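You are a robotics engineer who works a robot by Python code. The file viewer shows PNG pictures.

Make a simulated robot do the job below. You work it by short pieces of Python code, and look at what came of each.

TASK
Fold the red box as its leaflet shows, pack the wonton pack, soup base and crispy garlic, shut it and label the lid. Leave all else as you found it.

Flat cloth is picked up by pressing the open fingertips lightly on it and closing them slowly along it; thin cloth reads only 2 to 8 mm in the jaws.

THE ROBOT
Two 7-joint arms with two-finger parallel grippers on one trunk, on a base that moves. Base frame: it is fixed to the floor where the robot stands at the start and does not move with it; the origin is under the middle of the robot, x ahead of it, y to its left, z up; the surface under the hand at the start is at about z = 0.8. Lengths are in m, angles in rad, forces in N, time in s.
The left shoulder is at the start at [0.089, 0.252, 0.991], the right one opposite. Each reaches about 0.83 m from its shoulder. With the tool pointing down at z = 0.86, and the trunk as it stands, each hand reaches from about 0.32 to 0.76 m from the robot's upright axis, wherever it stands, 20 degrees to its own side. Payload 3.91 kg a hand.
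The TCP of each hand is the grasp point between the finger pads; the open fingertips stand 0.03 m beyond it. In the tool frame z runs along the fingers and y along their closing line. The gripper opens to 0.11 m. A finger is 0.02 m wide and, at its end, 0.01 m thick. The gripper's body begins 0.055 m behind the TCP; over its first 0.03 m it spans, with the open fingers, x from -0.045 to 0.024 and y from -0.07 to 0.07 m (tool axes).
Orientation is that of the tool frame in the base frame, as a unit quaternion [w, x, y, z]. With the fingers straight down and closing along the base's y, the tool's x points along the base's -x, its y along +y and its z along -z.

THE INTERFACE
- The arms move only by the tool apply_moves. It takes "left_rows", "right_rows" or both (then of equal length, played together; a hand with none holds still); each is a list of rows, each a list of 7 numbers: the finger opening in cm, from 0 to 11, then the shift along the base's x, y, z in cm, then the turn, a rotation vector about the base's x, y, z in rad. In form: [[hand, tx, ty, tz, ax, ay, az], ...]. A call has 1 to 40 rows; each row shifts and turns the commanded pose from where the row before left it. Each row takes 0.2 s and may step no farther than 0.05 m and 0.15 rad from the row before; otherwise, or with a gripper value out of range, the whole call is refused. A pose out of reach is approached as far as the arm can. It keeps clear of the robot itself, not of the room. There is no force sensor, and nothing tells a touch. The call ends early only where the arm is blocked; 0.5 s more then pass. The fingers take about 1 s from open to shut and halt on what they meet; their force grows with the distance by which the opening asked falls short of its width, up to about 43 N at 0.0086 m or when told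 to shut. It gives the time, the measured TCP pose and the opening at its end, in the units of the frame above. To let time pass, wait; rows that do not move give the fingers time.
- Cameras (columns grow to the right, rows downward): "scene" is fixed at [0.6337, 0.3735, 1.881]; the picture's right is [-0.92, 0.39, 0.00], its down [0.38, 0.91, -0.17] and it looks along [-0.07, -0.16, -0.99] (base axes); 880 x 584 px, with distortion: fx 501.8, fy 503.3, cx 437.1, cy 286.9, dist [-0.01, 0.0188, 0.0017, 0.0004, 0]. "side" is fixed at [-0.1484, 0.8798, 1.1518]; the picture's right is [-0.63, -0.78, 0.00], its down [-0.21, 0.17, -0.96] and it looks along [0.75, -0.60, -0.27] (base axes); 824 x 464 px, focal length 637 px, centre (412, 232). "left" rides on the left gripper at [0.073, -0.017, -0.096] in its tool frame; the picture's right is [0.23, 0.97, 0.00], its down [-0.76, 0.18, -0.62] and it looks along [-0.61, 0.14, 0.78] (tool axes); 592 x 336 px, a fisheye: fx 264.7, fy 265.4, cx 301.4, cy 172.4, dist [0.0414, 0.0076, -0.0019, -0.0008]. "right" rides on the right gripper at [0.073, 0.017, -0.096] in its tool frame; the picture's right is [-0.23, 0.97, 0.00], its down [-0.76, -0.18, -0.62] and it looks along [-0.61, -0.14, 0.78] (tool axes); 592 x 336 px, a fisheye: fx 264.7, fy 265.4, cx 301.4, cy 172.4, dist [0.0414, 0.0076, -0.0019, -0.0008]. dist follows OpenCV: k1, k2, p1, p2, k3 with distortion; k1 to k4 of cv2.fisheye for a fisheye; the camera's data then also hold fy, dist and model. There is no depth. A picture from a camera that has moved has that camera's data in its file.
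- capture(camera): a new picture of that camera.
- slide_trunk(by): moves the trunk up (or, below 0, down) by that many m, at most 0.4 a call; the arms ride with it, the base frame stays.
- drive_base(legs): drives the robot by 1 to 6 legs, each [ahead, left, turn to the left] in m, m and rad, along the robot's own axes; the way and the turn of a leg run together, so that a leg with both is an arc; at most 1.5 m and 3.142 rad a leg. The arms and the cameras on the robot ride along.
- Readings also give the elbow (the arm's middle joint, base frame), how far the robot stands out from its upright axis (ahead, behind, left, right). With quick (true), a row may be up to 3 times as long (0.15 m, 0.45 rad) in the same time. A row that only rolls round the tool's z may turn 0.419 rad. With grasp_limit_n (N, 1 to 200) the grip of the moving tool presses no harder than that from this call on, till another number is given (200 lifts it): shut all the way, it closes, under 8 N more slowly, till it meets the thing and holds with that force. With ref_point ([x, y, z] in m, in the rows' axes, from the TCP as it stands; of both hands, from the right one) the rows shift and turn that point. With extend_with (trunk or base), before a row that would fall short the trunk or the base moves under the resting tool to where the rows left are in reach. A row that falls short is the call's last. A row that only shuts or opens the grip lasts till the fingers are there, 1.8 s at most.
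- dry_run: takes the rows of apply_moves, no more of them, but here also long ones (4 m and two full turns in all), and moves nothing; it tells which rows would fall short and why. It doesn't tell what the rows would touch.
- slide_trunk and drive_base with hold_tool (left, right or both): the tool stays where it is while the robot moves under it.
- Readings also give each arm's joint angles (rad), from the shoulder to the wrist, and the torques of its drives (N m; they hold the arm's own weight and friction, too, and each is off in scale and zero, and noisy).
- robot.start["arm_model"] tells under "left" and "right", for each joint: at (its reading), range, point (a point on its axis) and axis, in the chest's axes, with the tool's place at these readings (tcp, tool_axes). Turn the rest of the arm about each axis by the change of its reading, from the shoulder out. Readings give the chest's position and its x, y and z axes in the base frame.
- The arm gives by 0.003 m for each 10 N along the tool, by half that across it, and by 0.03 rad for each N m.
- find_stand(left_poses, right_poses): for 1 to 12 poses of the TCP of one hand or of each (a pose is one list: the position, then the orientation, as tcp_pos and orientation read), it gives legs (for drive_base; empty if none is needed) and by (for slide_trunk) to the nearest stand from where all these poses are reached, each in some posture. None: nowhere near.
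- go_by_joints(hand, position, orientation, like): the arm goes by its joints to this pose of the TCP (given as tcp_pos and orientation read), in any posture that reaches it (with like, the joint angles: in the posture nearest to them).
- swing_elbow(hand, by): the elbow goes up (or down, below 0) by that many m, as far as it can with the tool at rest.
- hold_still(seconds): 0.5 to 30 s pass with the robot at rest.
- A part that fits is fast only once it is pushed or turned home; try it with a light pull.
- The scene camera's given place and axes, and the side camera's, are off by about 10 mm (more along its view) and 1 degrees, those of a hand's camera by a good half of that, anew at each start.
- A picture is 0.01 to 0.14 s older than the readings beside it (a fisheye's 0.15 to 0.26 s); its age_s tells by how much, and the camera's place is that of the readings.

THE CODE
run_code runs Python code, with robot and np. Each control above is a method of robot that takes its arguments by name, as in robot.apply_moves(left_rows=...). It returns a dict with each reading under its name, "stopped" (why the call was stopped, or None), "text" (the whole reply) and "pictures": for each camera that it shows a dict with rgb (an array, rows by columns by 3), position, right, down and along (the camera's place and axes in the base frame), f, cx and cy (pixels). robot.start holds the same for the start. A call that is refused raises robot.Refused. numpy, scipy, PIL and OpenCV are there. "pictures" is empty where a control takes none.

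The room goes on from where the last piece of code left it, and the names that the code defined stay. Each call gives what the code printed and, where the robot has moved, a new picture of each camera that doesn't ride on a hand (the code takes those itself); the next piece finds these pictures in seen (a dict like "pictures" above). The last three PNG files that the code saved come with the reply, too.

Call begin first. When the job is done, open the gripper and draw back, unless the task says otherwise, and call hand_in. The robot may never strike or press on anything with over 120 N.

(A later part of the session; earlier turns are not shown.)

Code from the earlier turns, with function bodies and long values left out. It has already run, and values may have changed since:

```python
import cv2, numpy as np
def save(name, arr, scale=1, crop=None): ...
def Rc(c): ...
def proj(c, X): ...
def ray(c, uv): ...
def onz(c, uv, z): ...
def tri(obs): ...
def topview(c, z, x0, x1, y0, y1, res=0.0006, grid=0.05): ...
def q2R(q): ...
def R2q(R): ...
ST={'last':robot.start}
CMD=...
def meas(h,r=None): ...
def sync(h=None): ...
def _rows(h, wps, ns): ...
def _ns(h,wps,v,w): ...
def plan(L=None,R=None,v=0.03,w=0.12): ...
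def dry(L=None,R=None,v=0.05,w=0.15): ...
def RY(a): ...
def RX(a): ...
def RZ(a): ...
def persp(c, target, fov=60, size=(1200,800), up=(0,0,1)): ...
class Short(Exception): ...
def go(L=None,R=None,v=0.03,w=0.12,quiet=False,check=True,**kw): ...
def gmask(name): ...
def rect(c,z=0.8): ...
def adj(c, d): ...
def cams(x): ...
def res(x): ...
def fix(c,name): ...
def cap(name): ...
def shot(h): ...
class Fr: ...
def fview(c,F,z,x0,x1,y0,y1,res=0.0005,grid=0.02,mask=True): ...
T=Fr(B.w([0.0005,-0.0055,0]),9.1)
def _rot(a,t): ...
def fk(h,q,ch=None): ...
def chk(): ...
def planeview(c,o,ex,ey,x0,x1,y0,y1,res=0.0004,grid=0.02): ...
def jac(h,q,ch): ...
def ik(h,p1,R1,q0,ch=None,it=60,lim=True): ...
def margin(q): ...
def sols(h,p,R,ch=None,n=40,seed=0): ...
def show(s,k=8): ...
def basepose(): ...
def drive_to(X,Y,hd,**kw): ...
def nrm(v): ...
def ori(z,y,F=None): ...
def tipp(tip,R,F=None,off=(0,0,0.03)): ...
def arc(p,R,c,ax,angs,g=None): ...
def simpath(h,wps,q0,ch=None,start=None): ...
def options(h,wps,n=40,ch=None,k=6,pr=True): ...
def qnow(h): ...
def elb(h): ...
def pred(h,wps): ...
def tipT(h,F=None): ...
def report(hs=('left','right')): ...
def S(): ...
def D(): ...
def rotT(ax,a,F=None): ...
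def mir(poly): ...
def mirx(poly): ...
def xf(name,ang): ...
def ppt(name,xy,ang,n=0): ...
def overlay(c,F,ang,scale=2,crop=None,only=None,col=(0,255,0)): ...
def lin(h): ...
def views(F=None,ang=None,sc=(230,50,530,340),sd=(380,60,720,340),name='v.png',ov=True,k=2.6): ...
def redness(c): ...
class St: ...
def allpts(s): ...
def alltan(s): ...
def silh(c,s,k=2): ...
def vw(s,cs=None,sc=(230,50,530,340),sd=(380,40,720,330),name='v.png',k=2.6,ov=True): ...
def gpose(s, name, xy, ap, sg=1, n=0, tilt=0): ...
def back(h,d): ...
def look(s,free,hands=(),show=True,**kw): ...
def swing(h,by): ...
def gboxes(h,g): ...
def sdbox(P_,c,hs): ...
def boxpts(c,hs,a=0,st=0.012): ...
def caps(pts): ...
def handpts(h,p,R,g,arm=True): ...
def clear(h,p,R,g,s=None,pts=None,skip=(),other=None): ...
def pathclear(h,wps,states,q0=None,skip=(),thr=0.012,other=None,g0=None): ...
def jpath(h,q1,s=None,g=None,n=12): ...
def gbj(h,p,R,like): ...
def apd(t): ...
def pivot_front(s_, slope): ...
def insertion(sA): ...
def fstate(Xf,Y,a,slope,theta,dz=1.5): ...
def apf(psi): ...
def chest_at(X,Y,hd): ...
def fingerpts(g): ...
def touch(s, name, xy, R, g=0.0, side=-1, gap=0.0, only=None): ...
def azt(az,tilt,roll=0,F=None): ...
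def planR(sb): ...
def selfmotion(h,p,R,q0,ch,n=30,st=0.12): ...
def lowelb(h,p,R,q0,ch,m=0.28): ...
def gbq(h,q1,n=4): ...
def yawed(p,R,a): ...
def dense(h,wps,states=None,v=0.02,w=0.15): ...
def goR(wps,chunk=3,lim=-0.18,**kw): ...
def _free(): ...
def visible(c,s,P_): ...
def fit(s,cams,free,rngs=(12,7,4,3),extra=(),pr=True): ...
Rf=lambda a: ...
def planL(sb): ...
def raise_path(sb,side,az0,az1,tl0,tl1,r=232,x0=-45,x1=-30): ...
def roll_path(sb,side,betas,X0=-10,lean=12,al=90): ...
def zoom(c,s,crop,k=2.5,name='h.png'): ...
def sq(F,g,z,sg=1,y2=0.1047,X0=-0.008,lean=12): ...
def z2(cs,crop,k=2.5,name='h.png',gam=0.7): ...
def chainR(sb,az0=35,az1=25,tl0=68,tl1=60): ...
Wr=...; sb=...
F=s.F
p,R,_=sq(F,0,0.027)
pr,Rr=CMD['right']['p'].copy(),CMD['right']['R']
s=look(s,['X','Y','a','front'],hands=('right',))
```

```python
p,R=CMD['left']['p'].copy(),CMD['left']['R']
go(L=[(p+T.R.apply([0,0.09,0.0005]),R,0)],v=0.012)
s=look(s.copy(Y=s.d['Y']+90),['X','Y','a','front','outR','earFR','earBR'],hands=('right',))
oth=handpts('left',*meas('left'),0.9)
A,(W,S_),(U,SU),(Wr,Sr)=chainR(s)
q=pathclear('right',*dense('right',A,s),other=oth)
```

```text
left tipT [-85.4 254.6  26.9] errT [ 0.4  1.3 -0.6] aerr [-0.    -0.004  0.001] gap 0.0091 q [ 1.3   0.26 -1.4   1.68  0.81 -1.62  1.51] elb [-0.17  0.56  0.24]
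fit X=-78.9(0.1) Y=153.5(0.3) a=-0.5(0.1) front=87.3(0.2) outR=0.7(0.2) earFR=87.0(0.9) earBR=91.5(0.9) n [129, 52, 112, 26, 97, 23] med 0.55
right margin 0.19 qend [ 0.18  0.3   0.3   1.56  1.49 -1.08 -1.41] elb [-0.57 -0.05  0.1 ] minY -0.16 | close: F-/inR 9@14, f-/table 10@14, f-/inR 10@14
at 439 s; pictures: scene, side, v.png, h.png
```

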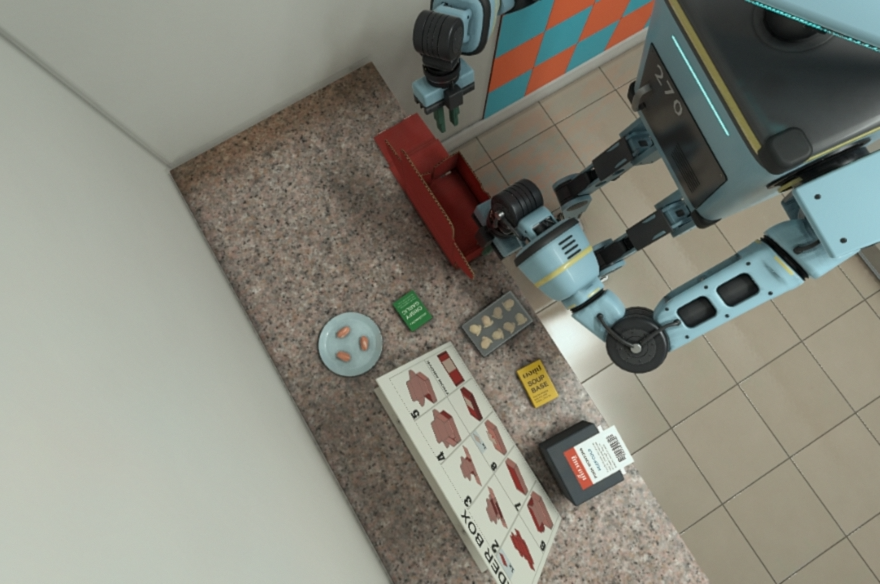

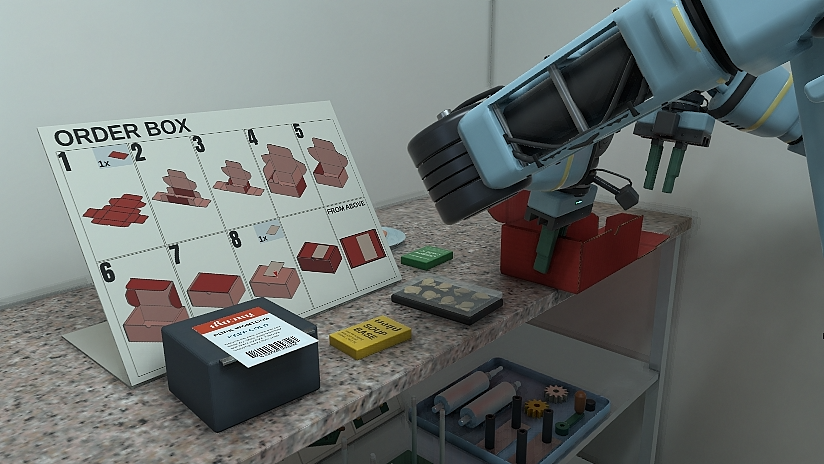

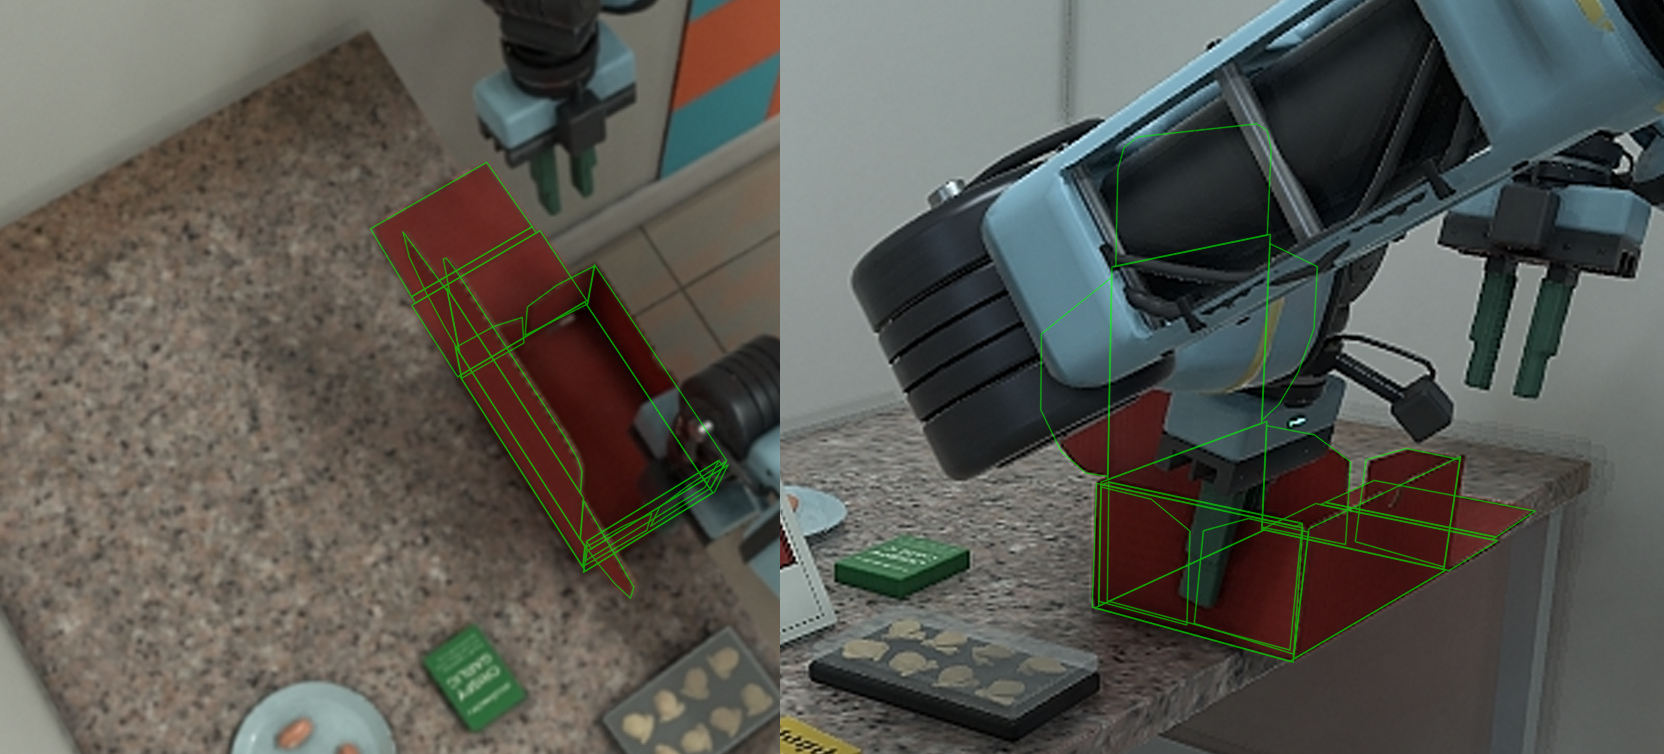

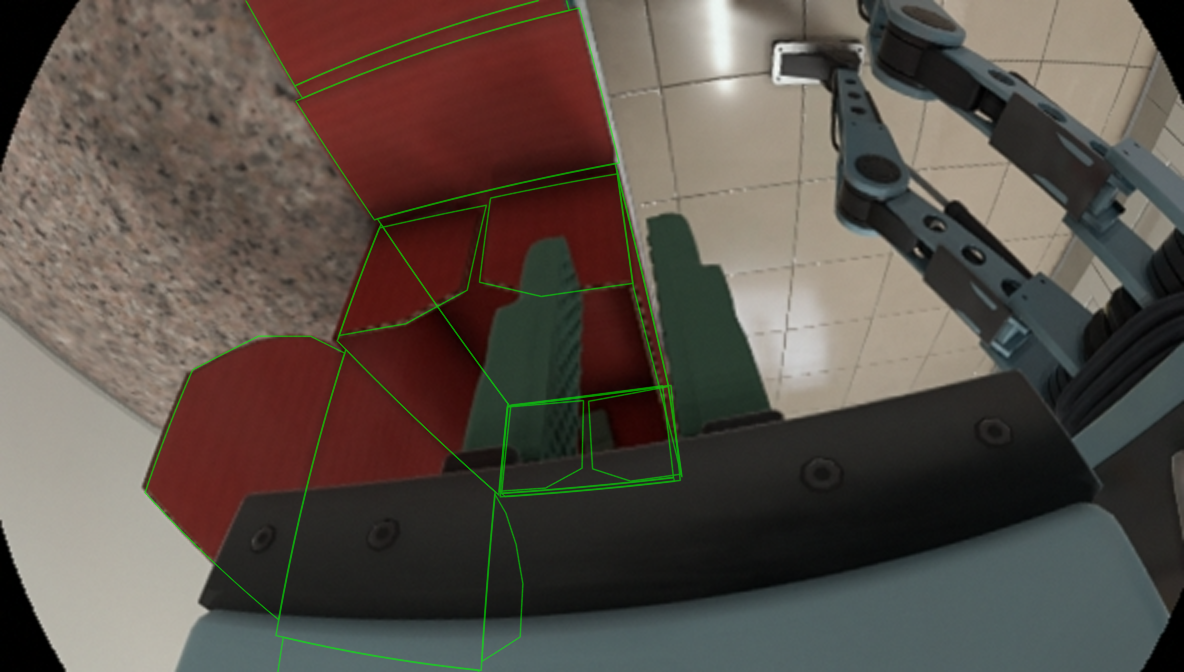

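```python
goR(A[:1],v=0.03)
goR(A[1:2],v=0.02)
s=look(s,['X','Y','a','outR'],hands=('right',))
```

```text
right tipT [-191.3  -77.8   41.1] errT [ 1.5 -0.2 -0.5] aerr [ 0.004 -0.002 -0.005] gap 0.0 q [-0.05  0.4   0.37  1.9   1.56 -1.05 -1.22] elb [-0.64 -0.07  0.12]
right tipT [-172.   -79.   -26.9] errT [ 0.7 -1.2 -0.6] aerr [ 0.003 -0.003 -0.003] gap 0.0 q [ 0.04  0.35  0.3   1.65  1.58 -1.03 -1.43] elb [-0.61 -0.06  0.11]
fit X=-79.3(0.2) Y=153.5(0.4) a=-0.8(0.1) outR=0.5(0.2) n [128, 54, 110, 25, 62, 2] med 0.59
at 445 s; pictures: scene, side, v.png, h.png
```

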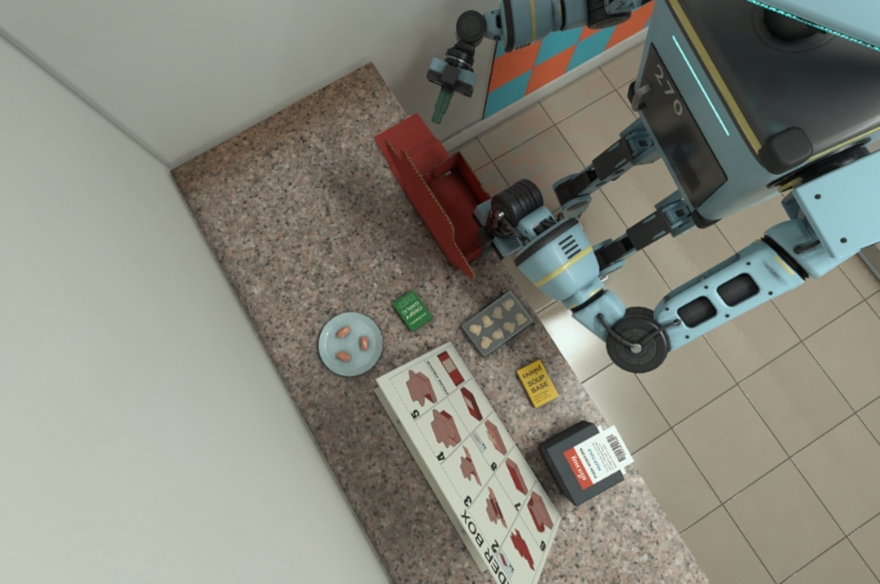

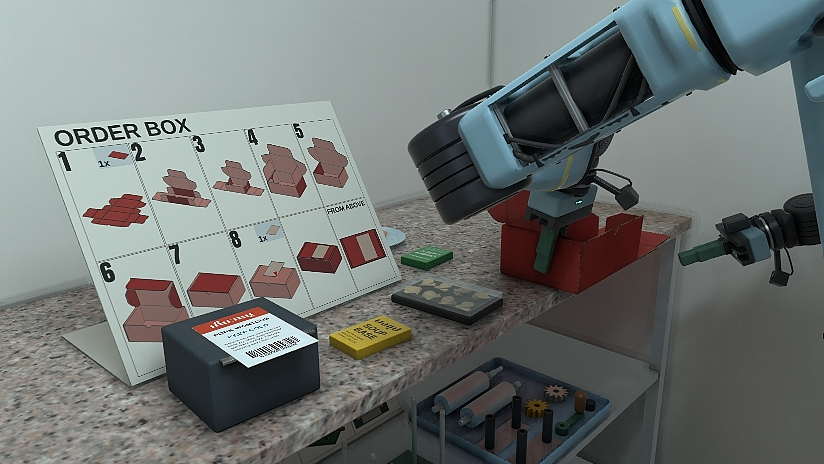

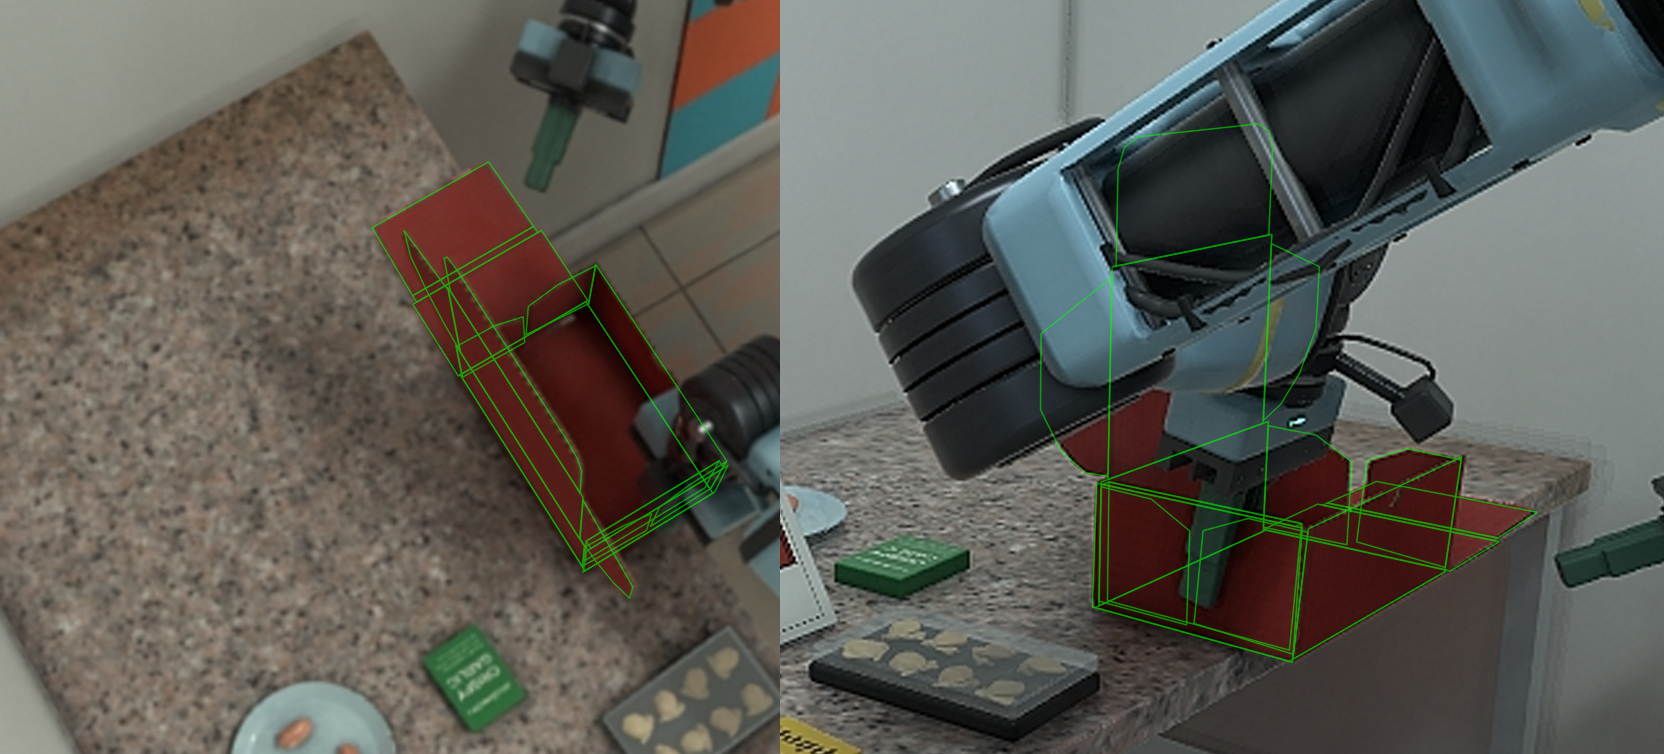

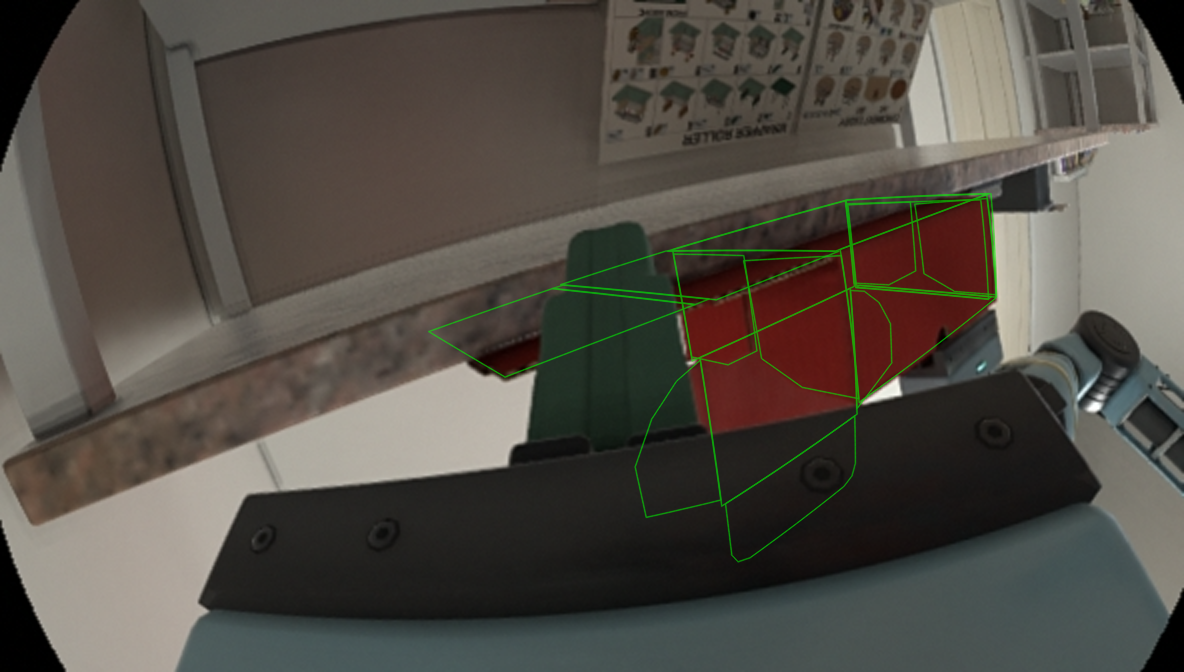

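```python
s=s.copy(X=-79,a=-0.5,outR=0)
A,(W,S_),(U,SU),(Wr,Sr)=chainR(s)
goR(A[2:3],v=0.012)
goR(W[:6],v=0.012)
s1=look(s.copy(outR=48),['X','Y','a','outR','topR','rx'],hands=('right',))
report(['left'])
```

```text
right tipT [-131.7  -77.6  -27.7] errT [ 1.3  0.5 -1.3] aerr [ 0.003 -0.    -0.003] gap 0.0 q [ 0.16  0.35  0.24  1.56  1.54 -1.02 -1.4 ] elb [-0.58 -0.06  0.1 ]
right tipT [-115.7  -49.    84.1] errT [-0.  -0.3 -1.3] aerr [ 0.004 -0.005 -0.001] gap 0.0 q [ 0.15  0.4   0.22  2.    1.18 -1.02 -0.78] elb [-0.59 -0.08  0.11]
fit X=-78.1(0.2) Y=152.7(0.4) a=-0.1(0.1) outR=41.9(0.6) topR=7.8(1.2) rx=-0.7(0.2) n [132, 51, 100, 31, 102, 16] med 0.63
left tipT [-85.7 253.2  27.3] errT [ 0.1  0.1 -0.3] aerr [-0.009 -0.005  0.002] gap 0.0091 q [ 1.3   0.26 -1.4   1.69  0.8  -1.61  1.51] elb [-0.17  0.56  0.24]
at 450 s; pictures: scene, side, v.png, h.png
```

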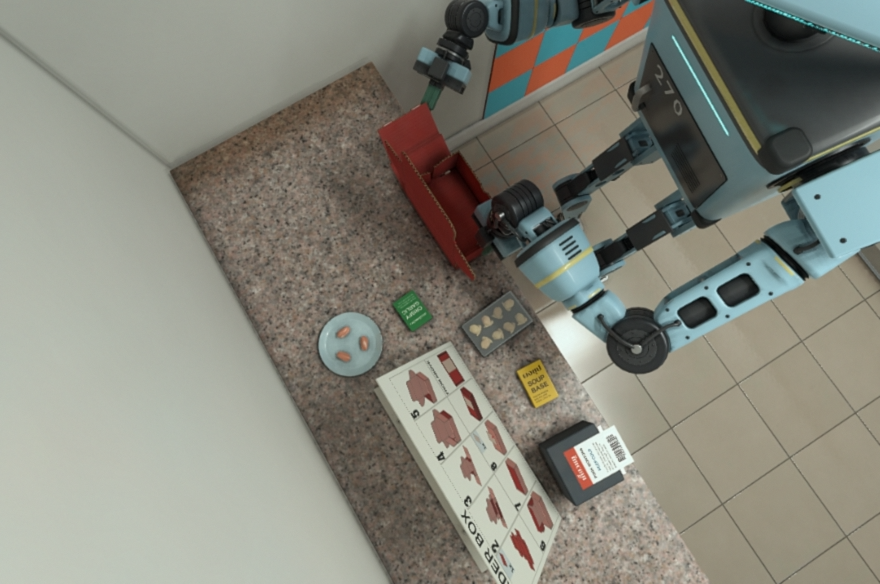

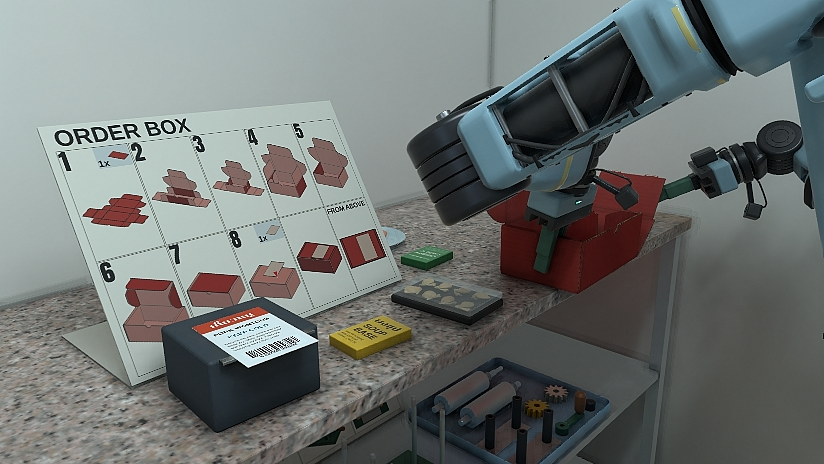

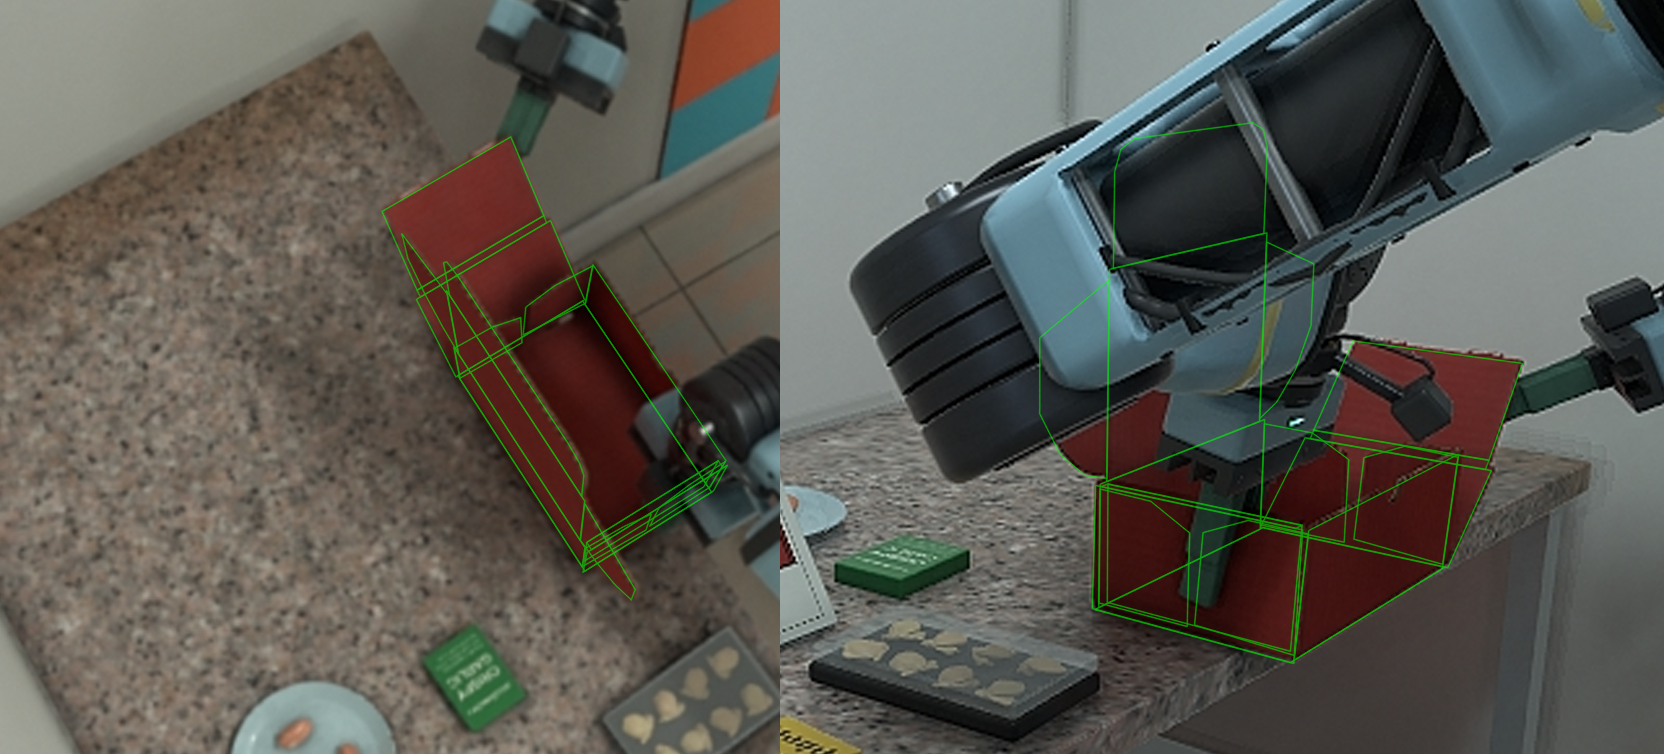

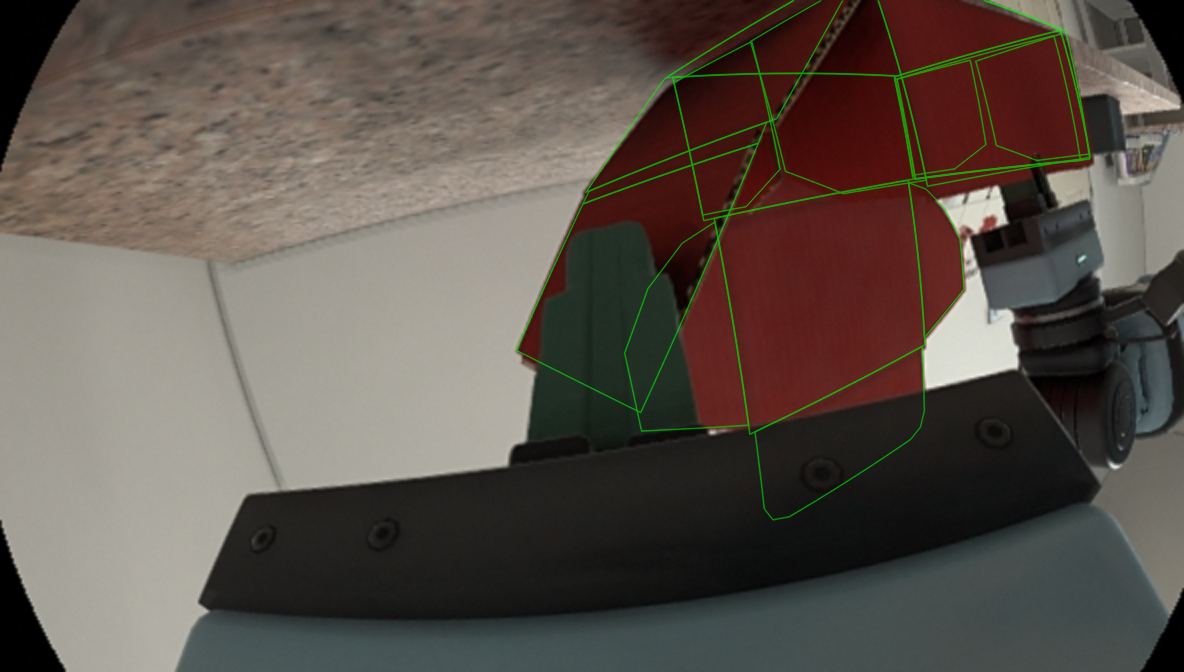

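```python
goR(W[6:],v=0.012)
s1=look(s.copy(outR=84,topR=10),['X','Y','a','outR','topR','rx'],hands=('right',))
def rollR(sb,betas,lean0=26):
    Ws,Ss=[],[]
    for b in betas:
        w,x=roll_path(sb,'R',[b],lean=float(np.interp(b,[0,30,120],[lean0,lean0,12]))); Ws+=w; Ss+=x
    return Ws,Ss
up=s.copy(outR=90); U=[]
for k in (0.2,0.4,0.6,0.8,1.0):
    R=azt(25*(1-k),60+(26-60)*k,0,s.F); g=3.0*max(0,2*k-1)
    U.append(touch(up,'inR',(-35+25*k,-(232-6*k)),R,g,only=1)+(g,))
Wr,Sr=rollR(s,[0,15,30,45,60,75,90,105,120,135,145])
q=pathclear('right',U,up,other=oth,skip=[('f','inR'),('F','inR')])
q=pathclear('right',Wr,Sr,q0=q,other=oth,skip=[('f','inR'),('F','inR')])
```

```text
right tipT [-114.6   37.8  130. ] errT [ 0.5 -0.5 -0.1] aerr [0.001 0.001 0.004] gap 0.0 q [ 0.21  0.27  0.04  2.28  0.72 -1.18 -0.37] elb [-0.56 -0.03  0.09]
fit X=-78.3(0.2) Y=153.8(0.5) a=-0.2(0.1) outR=84.5(0.5) topR=12.2(0.9) rx=-0.2(0.2) n [136, 32, 110, 31, 71, 28] med 0.59
right margin 0.05 qend [ 0.65  0.13 -0.17  2.11  0.19 -1.96  0.12] elb [-0.41 -0.01  0.11] minY -0.03 | close: 
right margin 0.00 qend [ 0.68  0.12 -0.36  1.84  0.22 -1.94  0.27] elb [-0.4  -0.    0.12] minY -0.01 | close: F-/topR 2@10, f-/outR 2@10, F-/outR 2@10, f-/topR 3@9, f-/earFR 3@10, F-/earFR 4@10, f-/earBR 9@10
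at 454 s; pictures: scene, side, v.png, h.png
```

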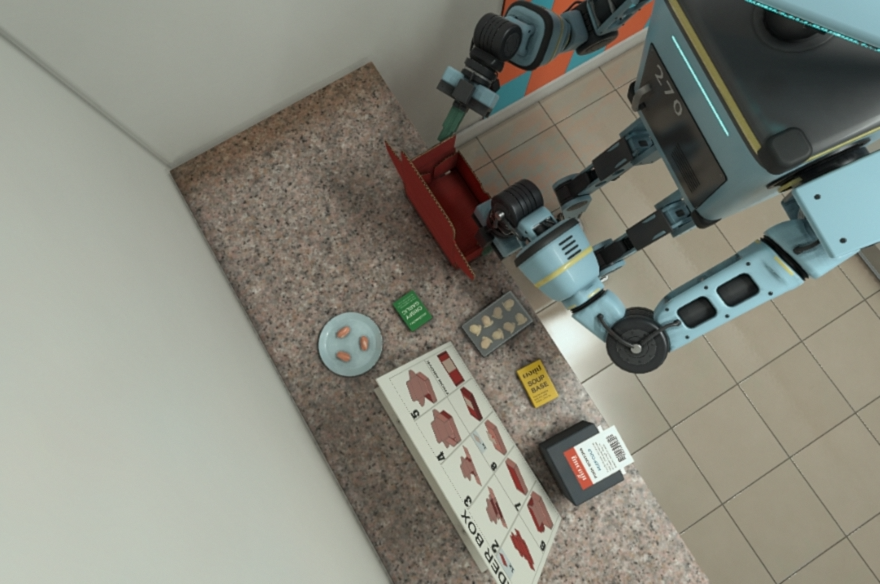

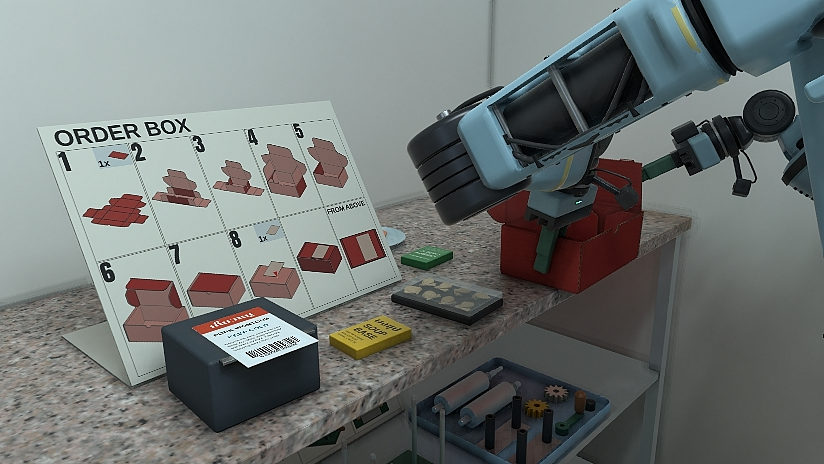

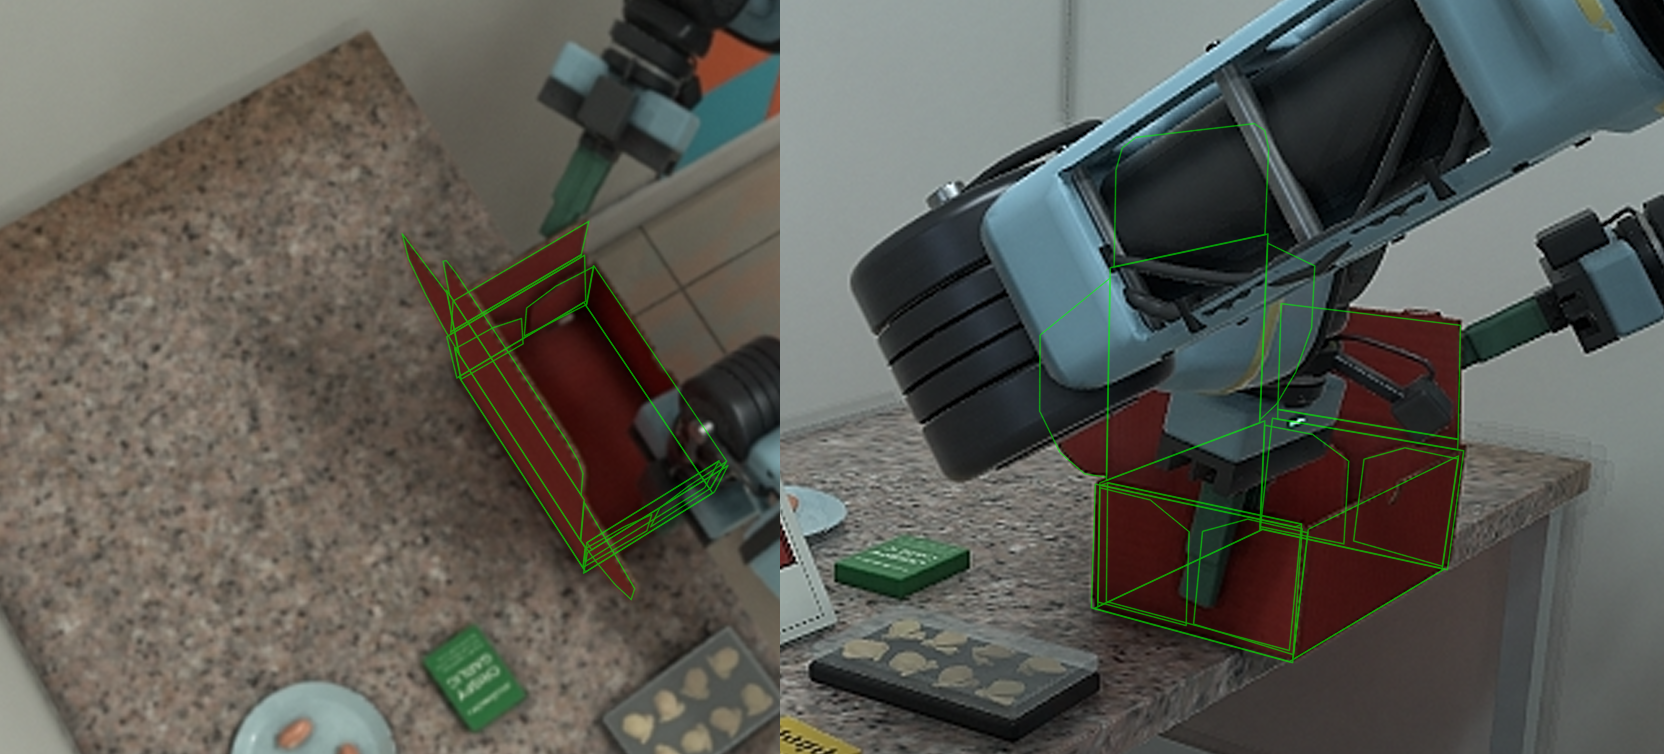

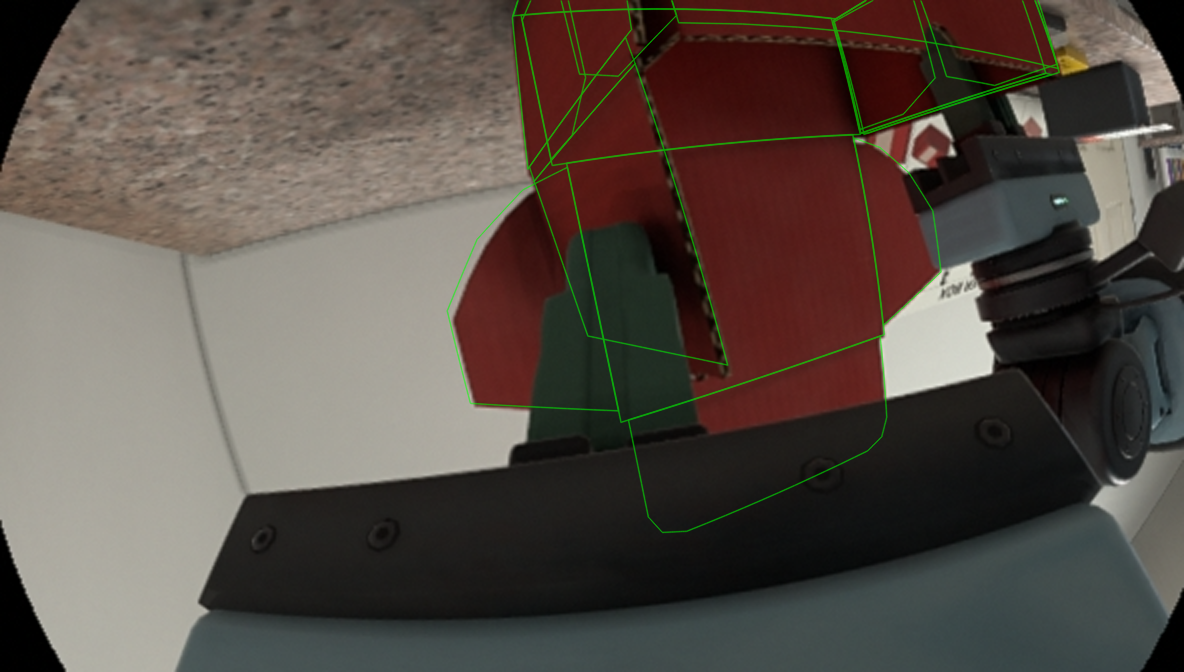

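```python
swing('right',0.035)
if elb('right')[1]>-0.11: swing('right',0.02)
q=pathclear('right',U,up,other=oth,skip=[('f','inR'),('F','inR')])
q=pathclear('right',Wr,Sr,q0=q,other=oth,skip=[('f','inR'),('F','inR')])
goR(U,v=0.012,w=0.1)
s1=look(s1,['X','Y','a','outR','topR'],hands=('right',))
```

```text
right tipT [-114.7   37.6  129.8] errT [ 0.2 -0.5 -0.4] aerr [ 0.    -0.001 -0.003] gap 0.0 q [ 0.22  0.54 -0.12  2.29  0.7  -1.   -0.12] elb [-0.57 -0.11  0.12]
right margin 0.11 qend [ 0.7   0.33 -0.31  2.11  0.37 -1.9   0.34] elb [-0.41 -0.07  0.13] minY -0.10 | close: 
right margin 0.03 qend [ 0.72  0.21 -0.45  1.84  0.33 -1.91  0.37] elb [-0.4  -0.03  0.13] minY -0.07 | close: F-/topR 2@10, f-/outR 2@10, F-/outR 2@10, f-/topR 3@9, f-/earFR 3@10, F-/earFR 4@10, f-/earBR 9@10
right tipT [-90.2  19.4 123.2] errT [-0.1  0.3 -1. ] aerr [ 0.001 -0.001 -0.002] gap 0.0299 q [ 0.7   0.33 -0.32  2.11  0.38 -1.9   0.34] elb [-0.41 -0.07  0.13]
fit X=-78.6(0.2) Y=153.6(0.4) a=-0.4(0.1) outR=84.0(0.4) topR=13.1(0.7) n [127, 32, 104, 33, 46, 5] med 0.56
at 459 s; pictures: scene, side, v.png, h.png
```

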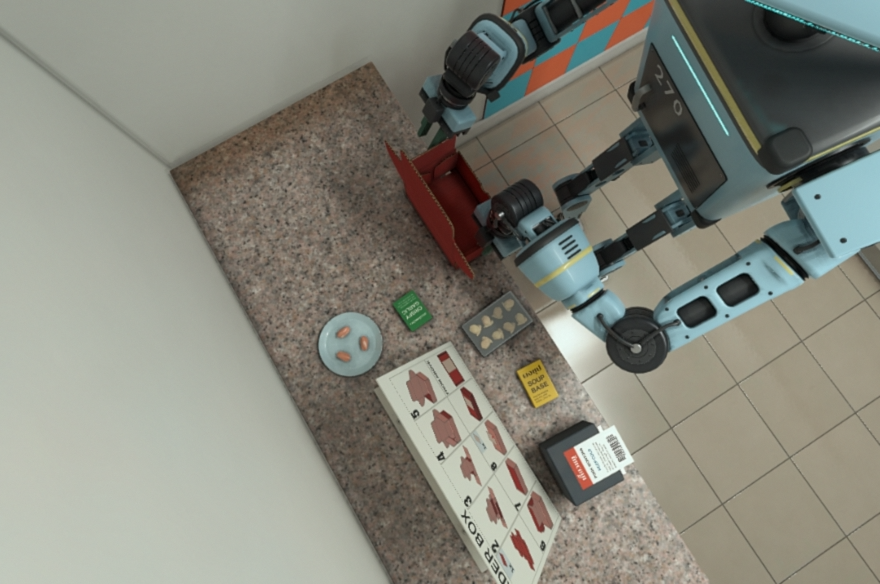

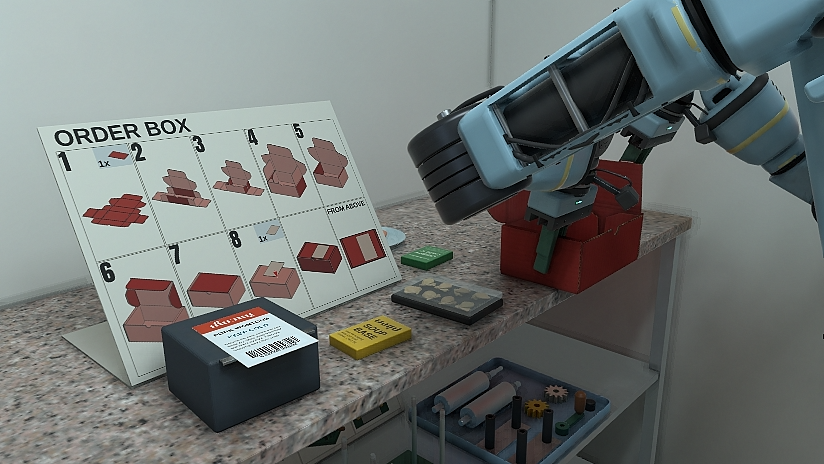

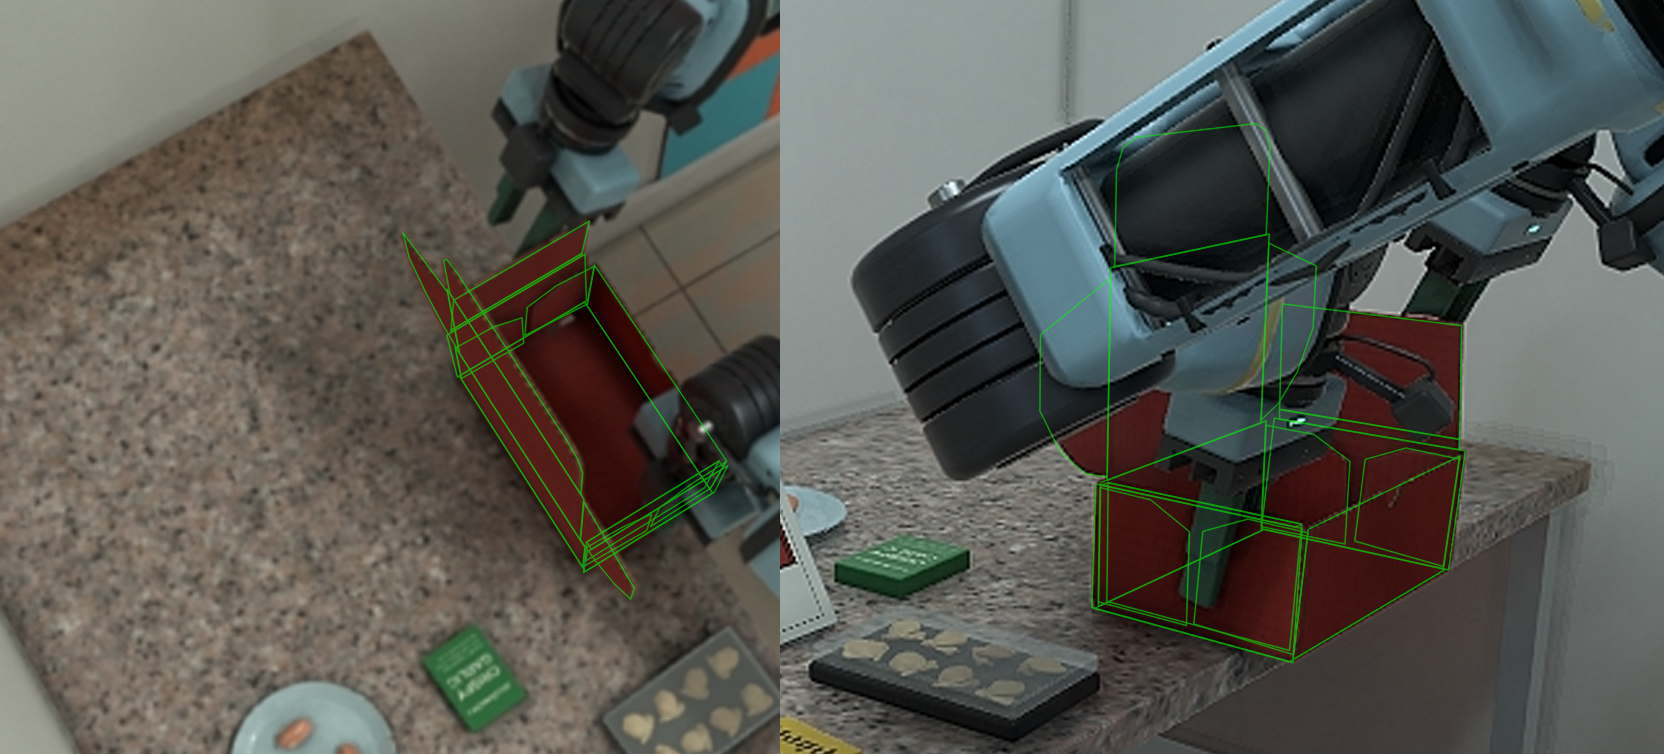

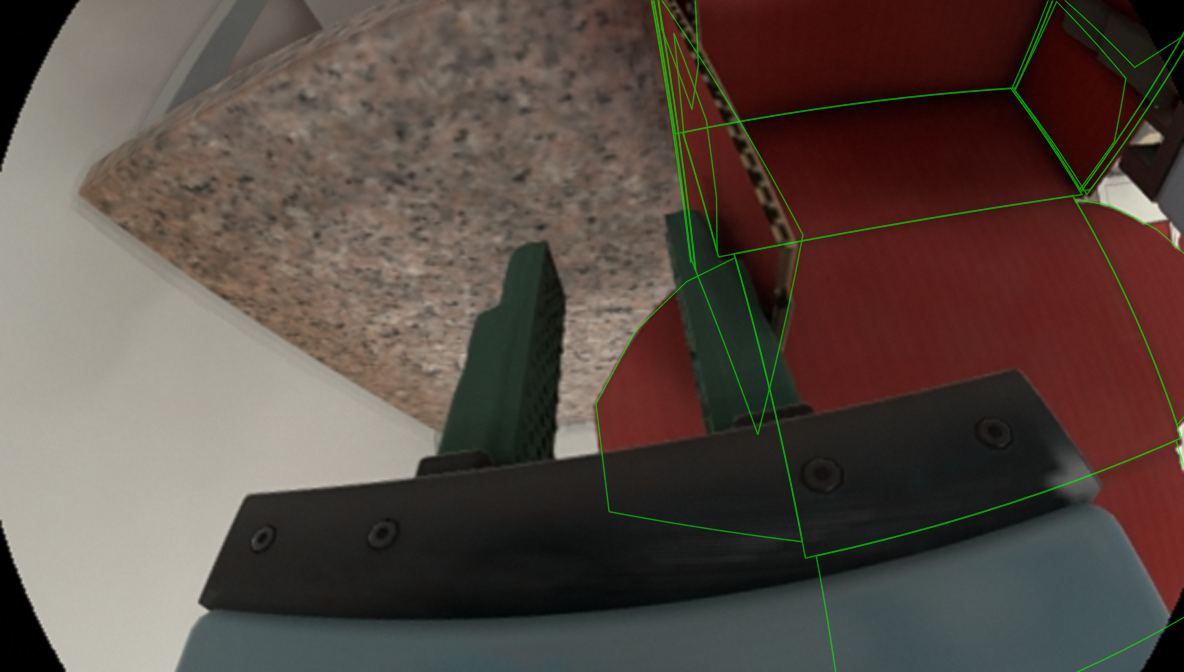

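```python
s=s.copy(X=-78.6,Y=153.6,a=-0.4)
Wr,Sr=rollR(s,[0,15,30,45,60,75,90,105,120,135,145])
goR(Wr[1:7],v=0.008,w=0.1)
s1=look(s.copy(outR=88,topR=60,inR=35),['X','Y','a','outR','topR','inR'],hands=('right',))
```

```text
right tipT [-90.3  65.   87.8] errT [-1.2 -1.2 -0.7] aerr [-0.004 -0.005 -0.005] gap 0.0625 q [ 0.74  0.22 -0.43  1.97  0.33 -1.97  0.4 ] elb [-0.39 -0.03  0.13]
fit X=-78.8(0.2) Y=153.2(0.4) a=-0.4(0.1) outR=89.2(0.4) topR=71.7(4.2) inR=16.2(4.7) n [134, 29, 120, 37, 61, 18] med 0.59
at 463 s; pictures: scene, side, v.png, h.png
```

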